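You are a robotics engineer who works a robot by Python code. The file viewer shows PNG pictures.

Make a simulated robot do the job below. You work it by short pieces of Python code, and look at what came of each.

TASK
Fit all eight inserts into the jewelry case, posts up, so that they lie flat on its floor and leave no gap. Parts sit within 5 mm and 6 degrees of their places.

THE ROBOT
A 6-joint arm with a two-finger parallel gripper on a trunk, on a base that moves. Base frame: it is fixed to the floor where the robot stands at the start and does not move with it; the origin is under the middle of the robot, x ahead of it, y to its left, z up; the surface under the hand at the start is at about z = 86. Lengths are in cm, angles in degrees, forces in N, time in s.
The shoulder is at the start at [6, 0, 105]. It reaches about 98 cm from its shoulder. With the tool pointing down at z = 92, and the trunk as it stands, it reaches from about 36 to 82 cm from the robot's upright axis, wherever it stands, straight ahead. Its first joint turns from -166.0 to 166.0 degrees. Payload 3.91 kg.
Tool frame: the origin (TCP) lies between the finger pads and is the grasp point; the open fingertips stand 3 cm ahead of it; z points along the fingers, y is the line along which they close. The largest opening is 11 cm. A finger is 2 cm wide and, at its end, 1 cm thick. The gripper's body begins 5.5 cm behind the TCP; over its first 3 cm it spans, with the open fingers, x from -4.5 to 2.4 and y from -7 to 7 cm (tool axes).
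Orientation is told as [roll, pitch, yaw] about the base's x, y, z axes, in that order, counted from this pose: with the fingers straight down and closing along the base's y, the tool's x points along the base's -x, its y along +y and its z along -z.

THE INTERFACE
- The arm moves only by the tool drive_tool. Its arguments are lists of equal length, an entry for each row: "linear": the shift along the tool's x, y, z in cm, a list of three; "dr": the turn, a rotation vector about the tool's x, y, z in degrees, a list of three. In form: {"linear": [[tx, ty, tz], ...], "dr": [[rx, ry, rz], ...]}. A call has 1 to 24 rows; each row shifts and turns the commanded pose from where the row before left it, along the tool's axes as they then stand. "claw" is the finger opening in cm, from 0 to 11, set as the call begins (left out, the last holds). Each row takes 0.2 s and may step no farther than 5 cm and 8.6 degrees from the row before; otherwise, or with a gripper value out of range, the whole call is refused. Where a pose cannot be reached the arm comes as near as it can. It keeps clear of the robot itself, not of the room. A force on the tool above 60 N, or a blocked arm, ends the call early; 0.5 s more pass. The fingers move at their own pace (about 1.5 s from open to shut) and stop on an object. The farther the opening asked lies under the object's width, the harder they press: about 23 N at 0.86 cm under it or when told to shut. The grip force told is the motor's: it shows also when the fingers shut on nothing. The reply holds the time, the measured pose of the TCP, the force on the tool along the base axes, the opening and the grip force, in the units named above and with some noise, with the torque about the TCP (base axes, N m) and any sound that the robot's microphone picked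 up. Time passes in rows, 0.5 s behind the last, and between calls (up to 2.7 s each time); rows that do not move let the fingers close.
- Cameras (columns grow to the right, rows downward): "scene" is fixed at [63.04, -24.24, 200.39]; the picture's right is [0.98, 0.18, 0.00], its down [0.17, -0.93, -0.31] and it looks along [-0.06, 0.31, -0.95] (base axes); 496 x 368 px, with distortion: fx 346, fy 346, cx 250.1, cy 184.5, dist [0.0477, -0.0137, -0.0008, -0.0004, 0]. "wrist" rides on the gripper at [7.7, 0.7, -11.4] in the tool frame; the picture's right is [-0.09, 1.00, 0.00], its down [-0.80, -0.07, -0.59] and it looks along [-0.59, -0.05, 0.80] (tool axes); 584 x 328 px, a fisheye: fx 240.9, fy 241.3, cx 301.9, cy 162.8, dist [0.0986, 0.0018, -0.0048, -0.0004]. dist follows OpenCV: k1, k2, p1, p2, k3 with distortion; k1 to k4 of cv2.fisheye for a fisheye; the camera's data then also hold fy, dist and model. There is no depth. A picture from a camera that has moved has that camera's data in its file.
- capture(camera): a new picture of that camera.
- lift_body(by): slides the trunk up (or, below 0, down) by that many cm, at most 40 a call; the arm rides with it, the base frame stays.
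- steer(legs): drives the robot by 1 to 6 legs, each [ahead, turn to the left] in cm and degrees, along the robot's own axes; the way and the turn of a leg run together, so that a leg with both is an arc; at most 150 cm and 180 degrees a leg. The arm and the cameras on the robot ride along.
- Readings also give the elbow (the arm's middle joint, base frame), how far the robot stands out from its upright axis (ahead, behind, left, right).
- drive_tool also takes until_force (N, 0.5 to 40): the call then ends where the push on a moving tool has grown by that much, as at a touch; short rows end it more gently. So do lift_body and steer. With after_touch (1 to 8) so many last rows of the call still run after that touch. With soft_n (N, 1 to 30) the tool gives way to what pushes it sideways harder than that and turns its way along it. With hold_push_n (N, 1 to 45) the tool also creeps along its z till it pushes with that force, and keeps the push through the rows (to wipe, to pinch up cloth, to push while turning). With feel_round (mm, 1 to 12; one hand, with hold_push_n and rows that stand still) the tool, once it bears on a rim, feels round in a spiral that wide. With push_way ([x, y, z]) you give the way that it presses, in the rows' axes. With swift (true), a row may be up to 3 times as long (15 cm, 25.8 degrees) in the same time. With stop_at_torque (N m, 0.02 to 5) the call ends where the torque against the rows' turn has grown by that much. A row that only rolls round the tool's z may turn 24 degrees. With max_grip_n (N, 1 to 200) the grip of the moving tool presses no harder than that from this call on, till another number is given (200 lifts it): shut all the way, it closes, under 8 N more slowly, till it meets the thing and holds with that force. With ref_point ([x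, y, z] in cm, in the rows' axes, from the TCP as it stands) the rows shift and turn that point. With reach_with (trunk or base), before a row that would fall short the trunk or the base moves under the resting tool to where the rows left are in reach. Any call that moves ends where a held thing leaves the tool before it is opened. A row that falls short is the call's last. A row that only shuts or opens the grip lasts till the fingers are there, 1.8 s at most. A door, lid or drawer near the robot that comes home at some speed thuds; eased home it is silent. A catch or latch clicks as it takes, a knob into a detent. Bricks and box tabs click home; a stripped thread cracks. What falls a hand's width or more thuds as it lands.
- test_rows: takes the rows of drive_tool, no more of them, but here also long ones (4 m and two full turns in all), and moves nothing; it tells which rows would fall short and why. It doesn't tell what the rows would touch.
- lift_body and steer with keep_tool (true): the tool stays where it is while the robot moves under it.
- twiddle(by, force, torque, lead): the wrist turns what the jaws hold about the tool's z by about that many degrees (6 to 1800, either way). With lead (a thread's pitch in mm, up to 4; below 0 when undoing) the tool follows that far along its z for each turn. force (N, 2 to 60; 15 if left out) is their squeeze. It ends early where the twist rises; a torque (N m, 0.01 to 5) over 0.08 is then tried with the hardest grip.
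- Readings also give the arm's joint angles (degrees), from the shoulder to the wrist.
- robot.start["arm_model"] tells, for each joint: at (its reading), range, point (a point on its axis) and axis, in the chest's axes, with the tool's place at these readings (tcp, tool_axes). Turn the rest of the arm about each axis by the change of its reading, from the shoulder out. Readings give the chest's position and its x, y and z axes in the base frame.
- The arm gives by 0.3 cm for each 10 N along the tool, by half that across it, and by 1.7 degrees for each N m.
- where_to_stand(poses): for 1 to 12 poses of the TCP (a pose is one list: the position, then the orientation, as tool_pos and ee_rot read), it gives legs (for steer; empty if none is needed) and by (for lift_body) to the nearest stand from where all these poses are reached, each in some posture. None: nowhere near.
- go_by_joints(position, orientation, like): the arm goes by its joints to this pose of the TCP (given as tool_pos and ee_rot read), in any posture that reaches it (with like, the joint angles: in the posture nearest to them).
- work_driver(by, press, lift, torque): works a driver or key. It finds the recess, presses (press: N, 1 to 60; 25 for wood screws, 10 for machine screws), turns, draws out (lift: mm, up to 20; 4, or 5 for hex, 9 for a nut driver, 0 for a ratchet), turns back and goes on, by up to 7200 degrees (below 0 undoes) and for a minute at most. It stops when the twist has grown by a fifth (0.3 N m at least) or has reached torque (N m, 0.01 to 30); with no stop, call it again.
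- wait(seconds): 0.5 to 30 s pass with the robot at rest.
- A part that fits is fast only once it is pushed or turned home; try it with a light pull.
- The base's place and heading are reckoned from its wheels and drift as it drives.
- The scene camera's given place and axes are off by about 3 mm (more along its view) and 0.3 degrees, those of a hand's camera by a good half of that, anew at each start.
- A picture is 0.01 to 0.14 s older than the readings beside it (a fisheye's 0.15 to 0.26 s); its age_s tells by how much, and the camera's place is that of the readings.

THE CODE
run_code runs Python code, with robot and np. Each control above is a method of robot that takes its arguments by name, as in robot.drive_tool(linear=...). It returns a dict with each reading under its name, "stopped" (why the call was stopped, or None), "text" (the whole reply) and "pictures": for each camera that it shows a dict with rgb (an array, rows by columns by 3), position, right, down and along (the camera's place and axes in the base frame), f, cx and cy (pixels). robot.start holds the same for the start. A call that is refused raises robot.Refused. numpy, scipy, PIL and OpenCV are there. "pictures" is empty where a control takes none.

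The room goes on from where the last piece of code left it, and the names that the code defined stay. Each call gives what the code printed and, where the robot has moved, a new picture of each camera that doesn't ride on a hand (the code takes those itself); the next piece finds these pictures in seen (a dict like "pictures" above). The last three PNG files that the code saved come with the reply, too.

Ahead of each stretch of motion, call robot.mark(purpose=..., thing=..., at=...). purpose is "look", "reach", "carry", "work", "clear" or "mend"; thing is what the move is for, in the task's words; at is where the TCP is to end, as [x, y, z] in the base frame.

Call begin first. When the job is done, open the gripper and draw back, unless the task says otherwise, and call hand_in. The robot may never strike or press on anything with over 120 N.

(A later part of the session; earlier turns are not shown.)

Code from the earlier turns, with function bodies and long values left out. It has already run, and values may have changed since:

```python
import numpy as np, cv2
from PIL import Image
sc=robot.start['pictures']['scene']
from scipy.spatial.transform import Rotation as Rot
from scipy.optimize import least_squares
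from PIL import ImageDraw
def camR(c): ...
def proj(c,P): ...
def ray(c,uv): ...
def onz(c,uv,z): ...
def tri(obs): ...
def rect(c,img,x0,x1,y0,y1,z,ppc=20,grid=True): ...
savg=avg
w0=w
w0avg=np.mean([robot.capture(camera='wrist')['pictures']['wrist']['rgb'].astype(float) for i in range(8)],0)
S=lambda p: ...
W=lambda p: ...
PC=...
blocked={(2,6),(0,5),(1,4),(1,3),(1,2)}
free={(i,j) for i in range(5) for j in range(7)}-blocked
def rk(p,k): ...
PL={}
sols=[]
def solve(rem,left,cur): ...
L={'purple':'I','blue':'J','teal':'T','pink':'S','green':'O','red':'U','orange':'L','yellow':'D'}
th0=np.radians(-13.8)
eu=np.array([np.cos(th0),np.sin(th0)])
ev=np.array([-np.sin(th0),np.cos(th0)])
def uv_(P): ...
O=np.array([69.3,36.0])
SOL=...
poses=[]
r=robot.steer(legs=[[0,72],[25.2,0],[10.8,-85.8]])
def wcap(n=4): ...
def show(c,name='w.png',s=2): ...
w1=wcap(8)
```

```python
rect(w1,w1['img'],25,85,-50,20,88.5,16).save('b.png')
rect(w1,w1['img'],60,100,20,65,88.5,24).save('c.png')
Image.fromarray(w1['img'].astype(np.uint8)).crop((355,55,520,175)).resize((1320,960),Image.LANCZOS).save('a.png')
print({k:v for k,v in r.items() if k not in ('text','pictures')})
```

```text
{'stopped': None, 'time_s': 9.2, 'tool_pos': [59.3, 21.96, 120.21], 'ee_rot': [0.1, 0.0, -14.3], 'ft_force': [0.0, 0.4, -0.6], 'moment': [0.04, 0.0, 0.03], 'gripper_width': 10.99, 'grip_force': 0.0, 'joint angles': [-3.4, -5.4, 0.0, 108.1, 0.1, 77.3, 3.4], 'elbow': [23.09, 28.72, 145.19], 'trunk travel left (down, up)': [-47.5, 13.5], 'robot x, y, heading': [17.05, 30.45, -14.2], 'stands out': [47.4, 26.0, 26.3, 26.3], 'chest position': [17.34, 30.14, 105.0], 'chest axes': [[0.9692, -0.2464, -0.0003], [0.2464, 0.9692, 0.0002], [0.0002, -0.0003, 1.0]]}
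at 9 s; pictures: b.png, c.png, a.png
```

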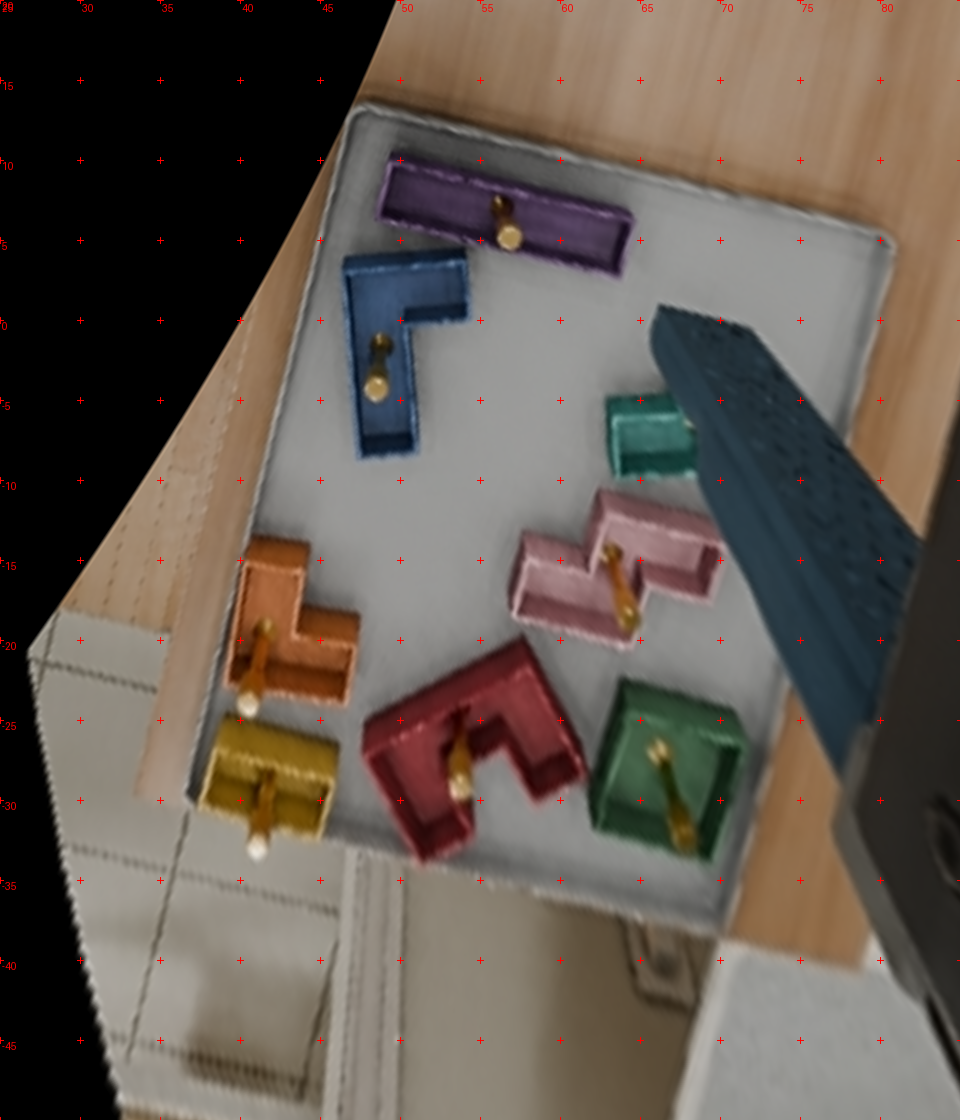

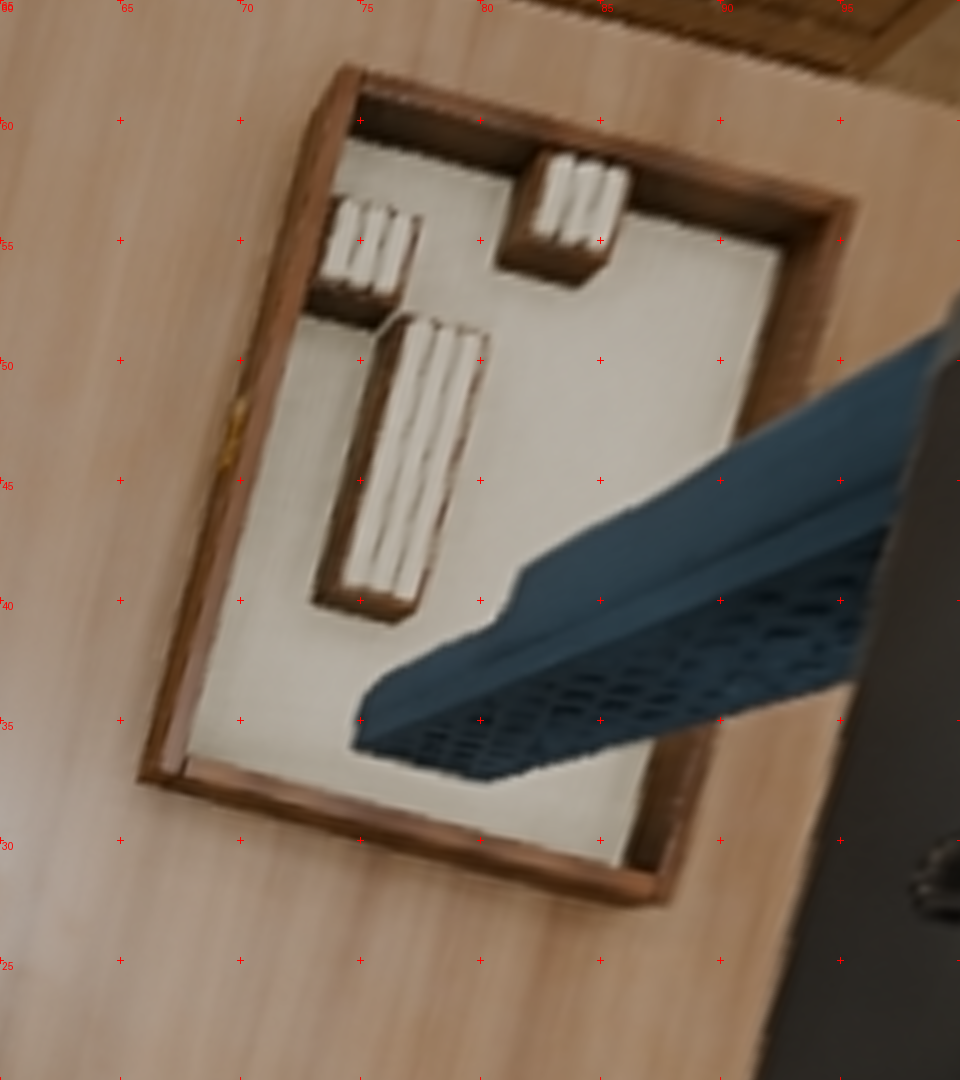

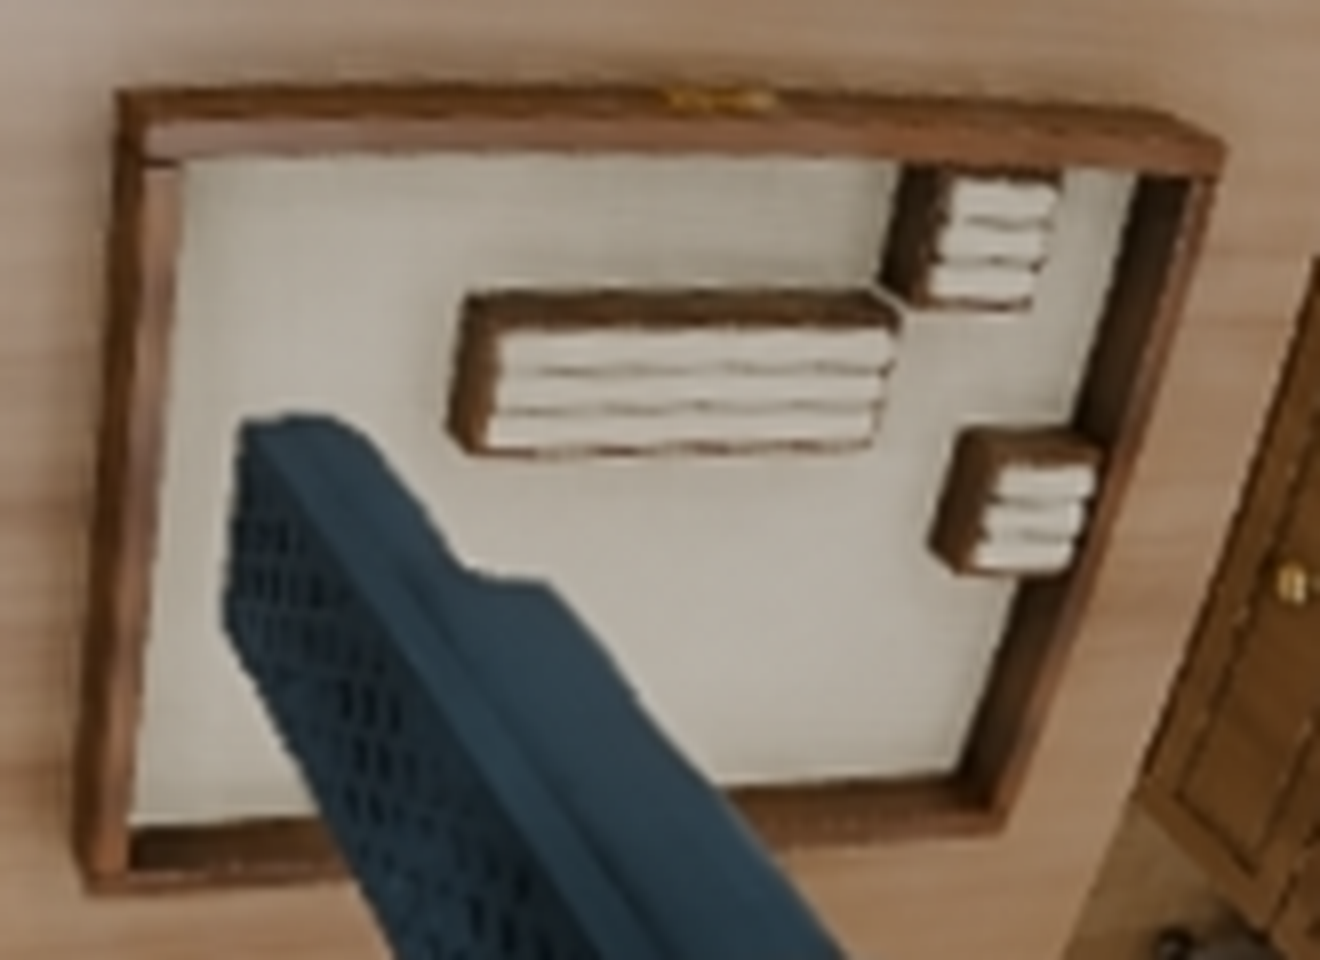

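```python
R0=np.diag([-1.,1,-1])
def Rof(rpy): return Rot.from_euler('xyz',rpy,degrees=True).as_matrix()@R0
CMD={'p':np.array([59.27,21.96,120.2]),'rpy':np.array([0.05,0.0,-14.28])}
def curve(wps,blend=4.0):
    # wps rows: x,y,z,roll,pitch,yaw ; rounded polyline
    wps=np.array(wps,float);pts=[wps[0]]
    L=lambda d:max(np.linalg.norm(d[:3]),np.linalg.norm(d[3:])*0.55,1e-6)
    for i in range(1,len(wps)-1):
        a,b,c=wps[i-1:i+2]; bl=blend[i-1] if np.ndim(blend) else blend
        p=b+(a-b)*min(bl/L(a-b),0.5 if i>1 else 0.6);q=b+(c-b)*min(bl/L(c-b),0.5 if i<len(wps)-2 else 0.6)
        pts+=list(np.linspace(pts[-1],p,30)[1:])
        for t in np.linspace(0,1,20)[1:]: pts.append((1-t)**2*p+2*t*(1-t)*b+t*t*q)
    pts+=list(np.linspace(pts[-1],wps[-1],30)[1:])
    pts=np.array(pts); s=np.r_[0,np.cumsum([L(d) for d in np.diff(pts,axis=0)])]
    return pts,s
def plan(wps,v=4.0,acc=1.2,blend=4.0):
    pts,s=curve([np.r_[CMD['p'],CMD['rpy']]]+[np.array(w,float) for w in wps],blend)
    n=1
    while True:
        k=np.arange(n); st=np.minimum(np.minimum((k+.6)*acc,(n-k-.4)*acc),v)
        if st.sum()>=s[-1]:break
        n+=1
    ss=np.cumsum(st)/st.sum()*s[-1]
    return np.stack([np.interp(ss,s,pts[:,j]) for j in range(6)],1)
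def rows(P):
    p,R=CMD['p'],Rof(CMD['rpy']);lin=[];dr=[]
    for q in P:
        R2=Rof(q[3:]);lin.append([float(x) for x in R.T@(q[:3]-p)]);dr.append([float(x) for x in Rot.from_matrix(R.T@R2).as_rotvec(degrees=True)]);p,R=q[:3],R2
    return lin,dr
LOG=[]
def brief(r): return ' '.join(f"{k}={r[k]}" for k in ['stopped','tool_pos','ee_rot','ft_force','moment','gripper_width','grip_force','joint angles'])
def run(P,**kw):
    global last
    P=np.array(P,float)
    nch=int(np.ceil(len(P)/24))
    for ch in np.array_split(P,nch):
        lin,dr=rows(ch); last=robot.drive_tool(linear=lin,dr=dr,**kw)
        CMD['p']=ch[-1,:3].copy();CMD['rpy']=ch[-1,3:].copy()
        LOG.append((ch[-1].copy(),last))
        print('cmd',ch[-1].round(2),len(ch),'rows |',brief(last))
        extra=[l for l in last['text'].split('\n') if l.split(':')[0] not in ('time_s','tool_pos','ee_rot','ft_force','moment','gripper_width','grip_force','joint angles','elbow','trunk travel left (down, up)','robot x, y, heading','stands out','chest position','chest axes')]
        if extra: print(extra)
        if last['stopped']: break
    return last
def test(P):
    lin,dr=rows(np.array(P,float)); return robot.test_rows(linear=lin,dr=dr)['text']
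def wp(x,y,z,yaw): return [x,y,z,0,0,yaw]
print(test([wp(66.8,-28.8,100,-60),wp(66.8,-28.8,92,-60),wp(66.8,-28.8,100,-60),wp(89.8,51.2,100,-14),wp(89.8,51.2,92,-14)]))
P=plan([wp(56.6,6.6,98.5,-104.5)]);print(len(P),test(P))
robot.mark(purpose='reach',thing='purple bar insert',at=[56.6,6.6,92.3])
run(P,claw=4.0)
w2=wcap(6);show(w2);print(w2['position'],last['pictures'].keys())
```

```text
every row is in reach
16 every row is in reach
cmd [  56.6    6.6   98.5    0.     0.  -104.5] 16 rows | stopped=None tool_pos=[56.67, 6.56, 98.45] ee_rot=[-0.2, 0.2, -104.3] ft_force=[-0.4, 0.9, 0.0] moment=[-0.03, 0.01, 0.0] gripper_width=4.02 grip_force=0.1 joint angles=[19.2, 12.3, 0.0, 124.2, 0.1, 43.7, 70.7]
["joints allow a turn about the tool's z of: [100.0, -240.0]"]
[ 59.28  13.97 109.96] dict_keys([])
at 13 s; pictures: scene, w.png
```

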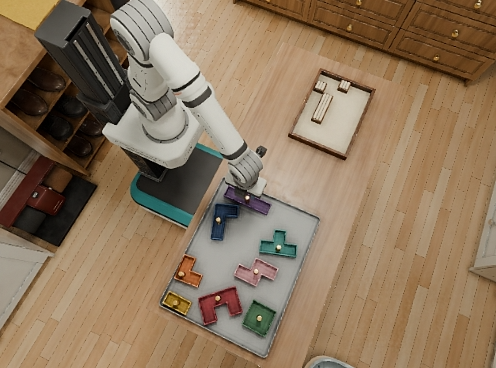

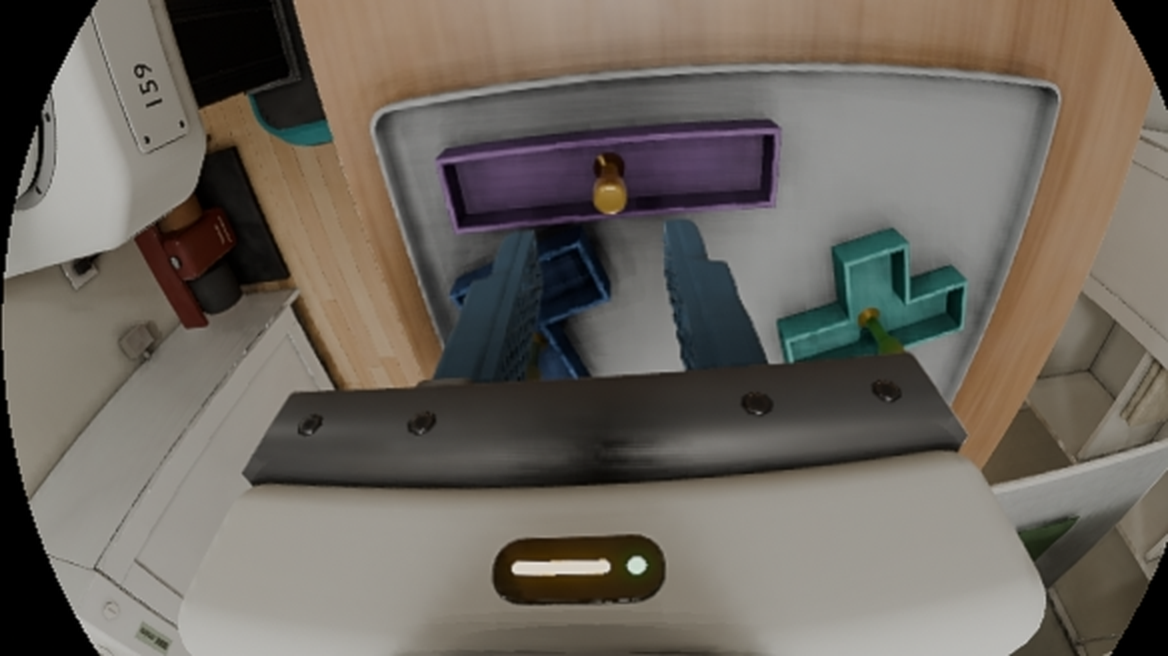

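```python
w2=wcap(16)
def crop(c,box,s,name,gam=0.8):
    im=Image.fromarray((255*(np.clip(c['img'],0,255)/255)**gam).astype(np.uint8)).crop(box).resize(((box[2]-box[0])*s,(box[3]-box[1])*s),Image.BICUBIC); im.save(name); return im
crop(w2,(210,50,400,130),7,'a.png')
crop(w2,(380,105,495,190),10,'b.png')
rect(w2,w2['img'],46,68,0,13,88.4,60).save('c.png')
```

```text
at 13 s; pictures: a.png, b.png, c.png
```

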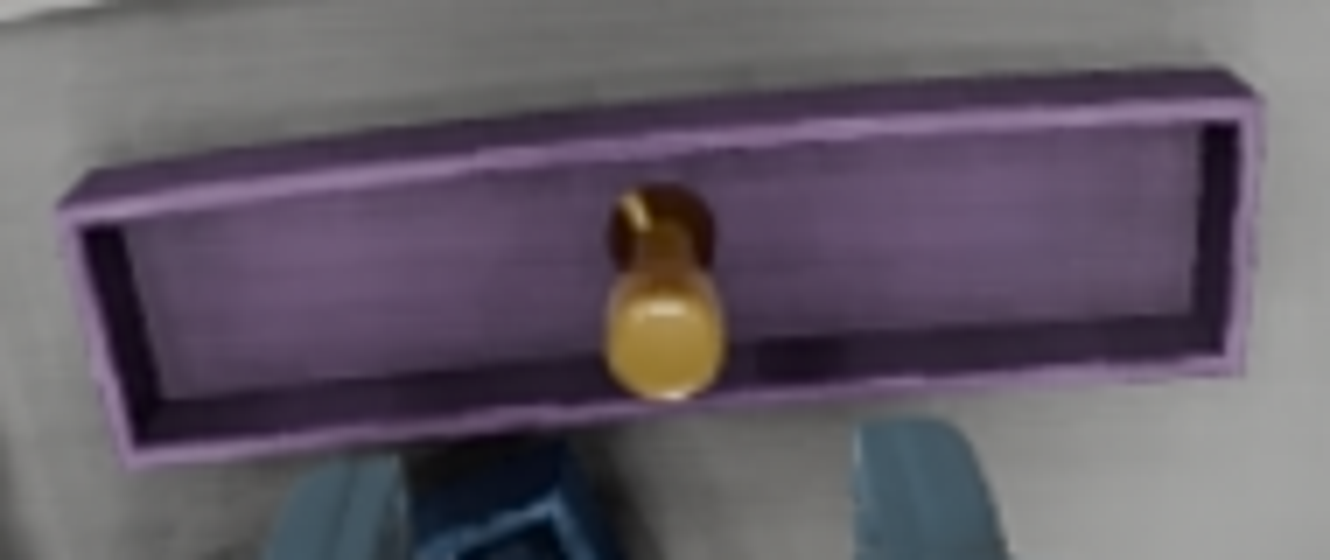

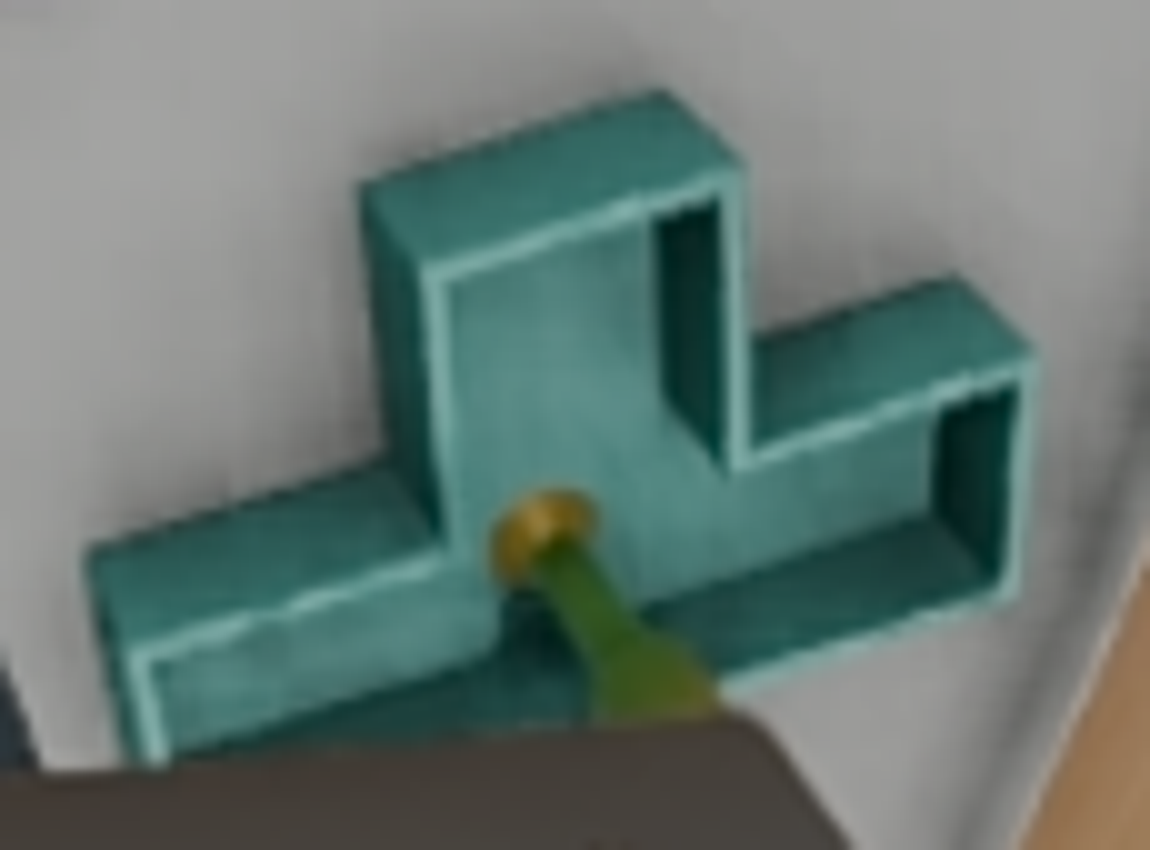

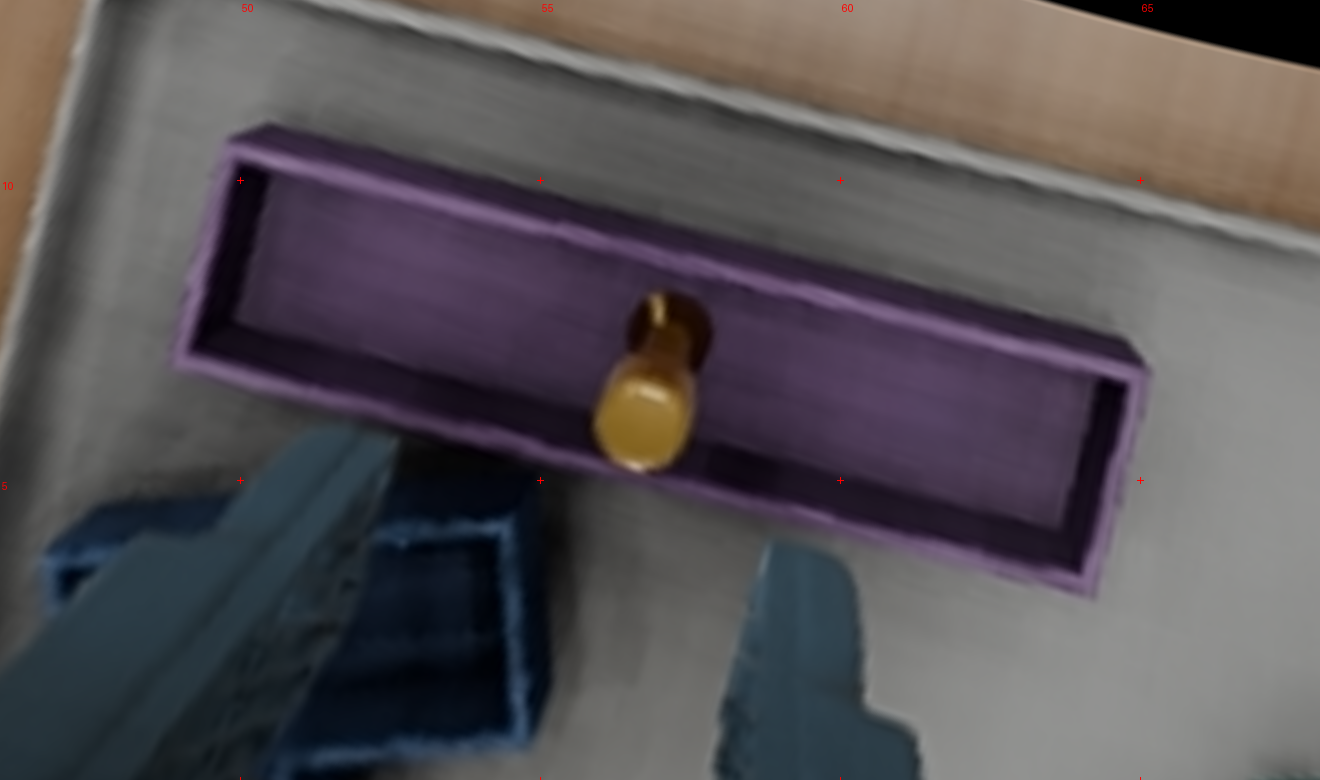

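```python
import time
from scipy.special import erf
from scipy.ndimage import map_coordinates
def outline(cells):
    E={}
    cs=set(cells)
    for x,y in cs:
        if (x,y-1) not in cs:E[(x-.5,y-.5)]=(x+.5,y-.5)
        if (x+1,y) not in cs:E[(x+.5,y-.5)]=(x+.5,y+.5)
        if (x,y+1) not in cs:E[(x+.5,y+.5)]=(x-.5,y+.5)
        if (x-1,y) not in cs:E[(x-.5,y+.5)]=(x-.5,y-.5)
    s=min(E);V=[s]
    while E[V[-1]]!=s:V.append(E[V[-1]])
    V=np.array(V);a=V-np.roll(V,1,0);b=np.roll(V,-1,0)-V
    k=np.abs(a[:,0]*b[:,1]-a[:,1]*b[:,0])>0
    N=np.c_[-a[:,1],a[:,0]]+np.c_[-b[:,1],b[:,0]]
    return V[k],N[k]
OUT={n:(outline(PC[n][0])[0]-np.array(PC[n][1]),outline(PC[n][0])[1]) for n in PC}
BLK=[outline(c) for c in ([(2,6)],[(0,5)],[(1,2),(1,3),(1,4)])]
CS=outline([(i,j) for i in range(5) for j in range(7)])
G=dict(P=4.0,g=0.1,t=0.22,H=2.2,Hp=5.3, gc=-0.1,tw=0.9,Hc=2.4,gb=0.1,Hb=2.2,zb=0.5)
def z3(V,z): return np.c_[V,np.full(len(V),z)]
def ring(V): return np.stack([V,np.roll(V,-1,0)],1)
# local geometry: piece origin = post axis at underside; case origin = centre of cell (2,3) at floor
def geom(name,G):
    # returns segs (n,2,3), other-side segs (n,2,3), kinds
    if name=='case':
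        V,N=CS;V=(V-[2,3])*G['P'];inn=V+N*G['gc'];out=inn-N*G['tw']
        S=[ring(z3(inn,0)),ring(z3(inn,G['Hc'])),ring(z3(out,G['Hc'])),ring(z3(out,-G['zb']))];K=['floor']*4+['rimin']*4+['rimout']*4+['foot']*4
        for V,N in BLK:
            V=(V-[2,3])*G['P']+N*G['gb'];S+=[ring(z3(V,0))];K+=['blk']*4
        S=np.concatenate(S);return S,S,K
    V,N=OUT[name];V=V*G['P'];o=V+N*G['g'];i=V+N*(G['g']+G['t']);m=(o+i)/2
    S=np.concatenate([ring(z3(m,G['H'])),ring(z3(o,0))]);S2=np.concatenate([ring(z3(o,G['H'])),ring(z3(o,0))])
    return S,S2,['bar']*len(V)+['foot']*len(V)
def boxes(name,G):
    B=[]
    def walls(o,i,z0,z1):
        for k in range(len(o)):
            q=np.array([o[k],o[(k+1)%len(o)],i[k],i[(k+1)%len(o)]]);B.append([np.r_[q.min(0),z0],np.r_[q.max(0),z1]])
    if name=='case':
        V,N=CS;V=(V-[2,3])*G['P'];inn=V+N*G['gc'];walls(inn-N*G['tw'],inn,-G['zb'],G['Hc'])
        for V,N in BLK:
            V=(V-[2,3])*G['P']+N*G['gb'];B.append([np.r_[V.min(0),0],np.r_[V.max(0),G['Hb']+.2]])
    else:
        V,N=OUT[name];V=V*G['P'];walls(V+N*G['g'],V+N*(G['g']+G['t']),0,G['H'])
        B.append([[-.8,-.8,0],[.8,.8,G['Hp']]])
    return np.array(B,float)
def T6(p): return Rot.from_euler('xyz',p[3:6],degrees=True).as_matrix(),np.array(p[:3],float)
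def toW(p,X): R,t=T6(p);return X@R.T+t
def occluded(C,X,objs,G):
    occ=np.zeros(len(X),bool)
    for n,p in objs.items():
        R,t=T6(p);c=(C-t)@R;x=(X-t)@R;d=c-x;d/=np.linalg.norm(d,axis=1,keepdims=True);d[np.abs(d)<1e-9]=1e-9
        B=boxes(n,G);lo=B[:,0]+.01;hi=B[:,1]-.01
        t1=(lo[None]-x[:,None])/d[:,None];t2=(hi[None]-x[:,None])/d[:,None]
        tn=np.minimum(t1,t2).max(2);tf=np.maximum(t1,t2).min(2)
        occ|=((tf>np.maximum(tn,0.02))).any(1)
    return occ
def gripmask(c,op):
    m=np.zeros((328,584),np.uint8)
    if c['model']!='fisheye': return np.zeros(c['img'].shape[:2],bool)
    cv2.fillPoly(m,[np.array([(0,328),(85,300),(120,228),(135,190),(215,187),(462,172),(480,195),(490,235),(530,300),(584,328)])],1)
    ct=dict(c);ct.update(position=np.array([7.7,.7,-11.4]),right=np.array([-.0873,.9962,0]),down=np.array([-.8008,-.0709,-.5947]),along=np.array([-.5925,-.0511,.8039]))
    for s in(-1,1):
        for z0,z1,th,hw in [(3.1,0,1.15,1.1),(0.6,-6,2.1,1.5)]:
            Q=np.array([[x,s*(op/2+y),z] for x in(-hw,hw) for y in(-.15,th) for z in np.linspace(z0,z1,5)])
            cv2.fillConvexPoly(m,cv2.convexHull(np.round(proj(ct,Q)).astype(np.int32)),1)
    yy,xx=np.mgrid[:328,:584];m[np.hypot(xx-301.9,yy-162.8)>292]=1
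    return cv2.dilate(m,np.ones((5,5),np.uint8))>0
def measure(c,objs,names,G,win=2.5,kinds=None,step=4.0):
    out=[];img=c['img'];Hh,Ww=img.shape[:2]
    for name in names:
        S,S2,K=geom(name,G);p=objs[name]
        for k in range(len(S)):
            if kinds and K[k] not in kinds: continue
            A=toW(p,S[k]);Lw=np.linalg.norm(A[1]-A[0]);e=proj(c,A);Lp=np.linalg.norm(e[1]-e[0])
            if not np.isfinite(Lp) or Lp>900:continue
            mg=max(0.45/Lw,3/max(Lp,1))
            if mg>0.45: continue
            ts=np.linspace(mg,1-mg,max(2,int(Lp*(1-2*mg)/step)))
            X=A[0]+ts[:,None]*(A[1]-A[0]);u=proj(c,X);tg=proj(c,X+(A[1]-A[0])*.002)-u;tg/=np.linalg.norm(tg,axis=1,keepdims=True);nn=np.c_[-tg[:,1],tg[:,0]]
            ok=(u[:,0]>5)&(u[:,0]<Ww-6)&(u[:,1]>5)&(u[:,1]<Hh-6)
            ok&=~c['mask'][np.clip(u[:,1].round().astype(int),0,Hh-1),np.clip(u[:,0].round().astype(int),0,Ww-1)]
            dl=(A[1]-A[0])/Lw; inw=T6(p)[0]@np.r_[np.cross([0,0,1],(S[k][1]-S[k][0])/Lw)]
            facing=(c['position']-X)@inw
            if K[k] in('floor',): ok&=facing>0.8
            if K[k]=='rimin': ok&=facing<-0.3
            if K[k]=='rimout': ok&=facing>0.3
            if K[k] in('foot','blk'): ok&=facing<-0.15*(c['position'][2]-X[:,2])
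            for o in (-.25,0,.25): ok&=~occluded(c['position'],X+o*dl,objs,G)
            if K[k]=='bar':
                for o in(-.3,.3): ok&=~occluded(c['position'],X+o*inw+[0,0,.02],objs,G)
            if K[k] in('foot','blk'): ok&=~occluded(c['position'],X-.25*inw,objs,G)
            if K[k]=='floor': ok&=~occluded(c['position'],X+.25*inw,objs,G)
            if K[k]=='rimin': ok&=~occluded(c['position'],X+.3*inw,{n:q for n,q in objs.items() if n!='case'},G)
            hw=np.abs(((proj(c,X+inw*G['t']/2)-u)*nn).sum(1))
            for j in np.where(ok)[0]:
                R_=win+hw[j]+3;s=np.arange(-R_,R_+.01,.25)
                q=u[j]+s[:,None,None]*nn[j]+np.linspace(-2,2,5)[None,:,None]*tg[j]
                pr=np.stack([map_coordinates(img[...,ch],[q[...,1],q[...,0]],order=1,mode='nearest').mean(1) for ch in range(3)],1)
                ds=np.arange(-win,win+.01,.1)
                if K[k]=='bar':
                    best=[]
                    for d in ds:
                        x=s-d;wgt=np.clip((hw[j]+2.2-np.abs(x))*2,0,1)
                        a=.5-.5*erf((x+hw[j])/.95);b=.5+.5*erf((x-hw[j])/.95);M=np.c_[a,1-a-b,b]*wgt[:,None]
                        co=np.linalg.solve(M.T@M+1e-9*np.eye(3),M.T@(pr*wgt[:,None]));rs=np.sqrt(((M@co-pr*wgt[:,None])**2).sum()/(wgt**2).sum())
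                        c1=np.linalg.norm(co[1]-co[0]);c2=np.linalg.norm(co[1]-co[2])
                        bright=co[1].sum()>min(co[0].sum(),co[2].sum())
                        best.append((min(c1,c2)+.15*max(c1,c2))/(rs+4)*bright)
                    sc_=np.array(best);thr=1.5
                else:
                    x=s[None]-ds[:,None];Kk=x*np.exp(-x*x/(2*.7**2));Kk/=np.abs(Kk).sum(1,keepdims=True)/2
                    sc_=np.linalg.norm(Kk@pr,axis=1);thr=10
                b=int(sc_.argmax())
                if 0<b<len(ds)-1 and sc_[b]>thr: out.append((name,k,ts[j],u[j]+ds[b]*nn[j],nn[j],K[k],sc_[b]))
    return out
def pack(ms):
    D={}
    for n in set(m[0] for m in ms):
        q=[m for m in ms if m[0]==n]
        D[n]=dict(k=np.array([m[1] for m in q]),t=np.array([m[2] for m in q]),u=np.array([m[3] for m in q]),n=np.array([m[4] for m in q]),kind=np.array([m[5] for m in q]))
    return D
def resid(c,name,p,d,G):
    S=geom(name,G)[0][d['k']];X=S[:,0]+d['t'][:,None]*(S[:,1]-S[:,0])
    return ((proj(c,toW(p,X))-d['u'])*d['n']).sum(1)
def overlay(c,objs,G,box,s,name,ms=None,gam=.8):
    im=crop(c,box,s,name,gam);d=ImageDraw.Draw(im);f=lambda u:(u-box[:2]+.5)*s
    for n,p in objs.items():
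        S,S2,K=geom(n,G)
        for k in range(len(S)):
            A=toW(p,S[k]);X=np.linspace(A[0],A[1],max(4,int(np.linalg.norm(A[1]-A[0])*4)));v=~occluded(c['position'],X,objs,G)
            for u in f(proj(c,X))[v]: d.ellipse([u[0]-1,u[1]-1,u[0]+1,u[1]+1],fill=(255,0,0))
    for m in ms or []:
        u=f(m[3]);d.ellipse([u[0]-2,u[1]-2,u[0]+2,u[1]+2],outline=(0,255,0))
    im.save(name)
w0['img']=w0avg;w0['mask']=gripmask(w0,11);w1['mask']=gripmask(w1,11);w2['mask']=gripmask(w2,4)
sc['img']=savg;sc['mask']=gripmask(sc,0)
def fit1(c,objs,name,G,free=(0,1,5),wins=(4,2,1.5),kinds=None,prior=None,verbose=True):
    p=np.array(objs[name],float);free=list(free);p0=p.copy()
    for win in wins:
        o=dict(objs);o[name]=p;ms=measure(c,o,[name],G,win,kinds)
        if len(ms)<5: print(name,'too few',len(ms));return p,ms
        d=pack(ms)[name]
        def f(x):
            q=p.copy();q[free]=x;r=resid(c,name,q,d,G)
            return r if prior is None else np.r_[r,(x-p0[free])/np.array(prior)*.3]
        s=least_squares(f,p[free],loss='cauchy',f_scale=max(.3,win/5));p[free]=s.x
    if verbose: print(name,p.round(2),'n',len(ms),'mad',np.median(np.abs(s.fun)).round(2))
    return p,ms
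ZT=86.2
OBJ={n:np.array([PC[n][2][0]+.4,PC[n][2][1]-.1,ZT,0,0,PC[n][2][2]]) for n in PC}
OBJ['purple'][:2]=[57,6.85]
t=time.time()
p,ms=fit1(w2,OBJ,'purple',G);OBJ['purple']=p
p,ms2=fit1(w2,OBJ,'teal',G,wins=(6,3,1.5));OBJ['teal']=p
print(time.time()-t)
overlay(w2,OBJ,G,(210,50,495,200),5,'a.png',ms+ms2)
Image.fromarray((w2['img']*(1-.5*w2['mask'][...,None])).astype(np.uint8)).save('b.png')
```

```text
purple [ 56.98   6.87  86.2    0.     0.   -13.99] n 119 mad 0.19
teal [69.69 -7.19 86.2   0.    0.    2.48] n 52 mad 0.3
3.0009772777557373
at 13 s; pictures: a.png, b.png
```

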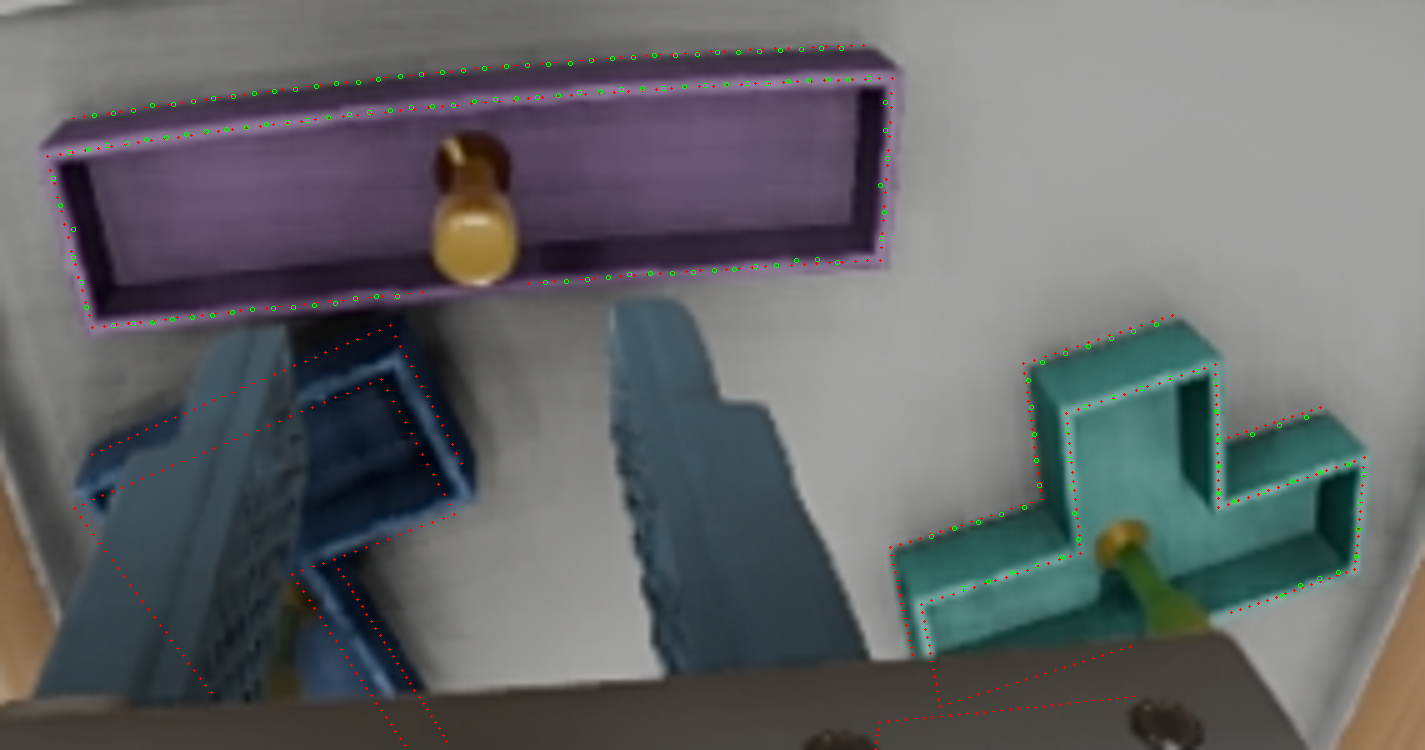

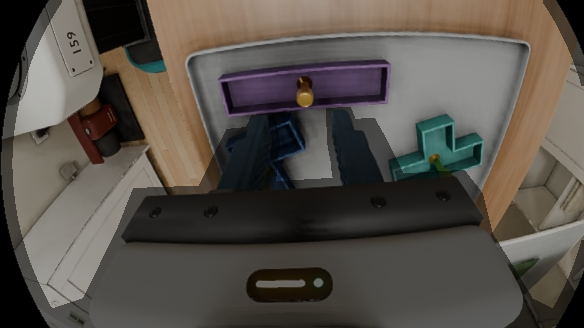

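```python
MC=np.array([7.7,.7,-11.4])
def adj(c,d,mount=None):
    # d: world shift + world rotvec (deg) about the TCP/camera; mount: shift + rotvec in camera axes
    R=camR(c).T;p=np.array(c['position'],float)
    if mount is not None: p=p+R@mount[:3];R=R@Rot.from_rotvec(mount[3:],degrees=True).as_matrix()
    Q=Rot.from_rotvec(d[3:],degrees=True).as_matrix();o=c.get('tcp',p);p=o+Q@(p-o)+d[:3];R=Q@R
    e=dict(c);e.update(position=p,right=R[:,0],down=R[:,1],along=R[:,2]);return e
def odo(c,o):
    Q=Rot.from_euler('z',o[2],degrees=True).as_matrix();e=dict(c);R=Q@camR(c).T;ctr=np.array([60,0,0.])
    e.update(position=ctr+Q@(c['position']-ctr)+[o[0],o[1],0],right=R[:,0],down=R[:,1],along=R[:,2]);return e
w0['tcp']=np.array([42.84,2.31,120.13]);w1['tcp']=np.array([59.3,21.96,120.21]);w2['tcp']=np.array([56.67,6.56,98.45])
VIEWS={'sc':sc,'w0':w0,'w1':w1,'w2':w2}
OBJ['case']=np.array([80.1,45.2,86.6,0,0,-13.9])
VOBJ={k:list(OBJ) for k in VIEWS};VOBJ['w0']=list(PC);VOBJ['w2']=['purple','teal','blue']
ST=dict(mount=np.zeros(6),odo=np.array([.5,0,0]),ZT=86.2,dv={k:np.zeros(6) for k in VIEWS})
def cam(k,ST):
    c=VIEWS[k];c=adj(c,ST['dv'][k],None if k=='sc' else ST['mount'])
    return odo(c,ST['odo']) if k in('sc','w0') else c
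# first align each object alone on w1
for n in PC:
    if n not in('purple','teal'): OBJ[n]=fit1(cam('sc',ST),OBJ,n,G,wins=(2,1.5,1.2),kinds=['bar'])[0];OBJ[n]=fit1(w1,OBJ,n,G,wins=(2.5,1.5))[0]
OBJ['case'],ms=fit1(w1,OBJ,'case',G,wins=(4,2.5,2))
overlay(w1,OBJ,G,(355,55,520,175),8,'a.png',ms)
overlay(w1,OBJ,G,(40,10,260,185),6,'b.png')
overlay(cam('sc',ST),OBJ,G,(150,60,390,368),4,'c.png')
```

```text
blue [48.42 -1.86 86.2   0.    0.    4.53] n 18 mad 0.13
blue [48.62 -1.66 86.2   0.    0.    5.  ] n 40 mad 0.22
pink [ 63.73 -15.67  86.2    0.     0.   -15.2 ] n 20 mad 0.18
pink [ 63.69 -16.36  86.2    0.     0.   -14.94] n 24 mad 0.15
green [ 67.06 -28.71  86.2    0.     0.   -16.24] n 18 mad 0.1
green [ 67.05 -29.42  86.2    0.     0.   -15.87] n 24 mad 0.11
red [ 53.66 -25.53  86.2    0.     0.    27.97] n 28 mad 0.19
red [ 53.75 -26.29  86.2    0.     0.    28.18] n 40 mad 0.16
orange [ 41.03 -20.56  86.2    0.     0.    -9.55] n 15 mad 0.13
orange [ 41.14 -21.38  86.2    0.     0.    -9.71] n 23 mad 0.16
yellow [ 41.59 -28.97  86.2    0.     0.   -15.07] n 12 mad 0.12
yellow [ 41.65 -29.76  86.2    0.     0.   -14.72] n 18 mad 0.12
case [ 80.85  44.59  86.6    0.     0.   -14.69] n 160 mad 0.19
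at 13 s; pictures: a.png, b.png, c.png
```

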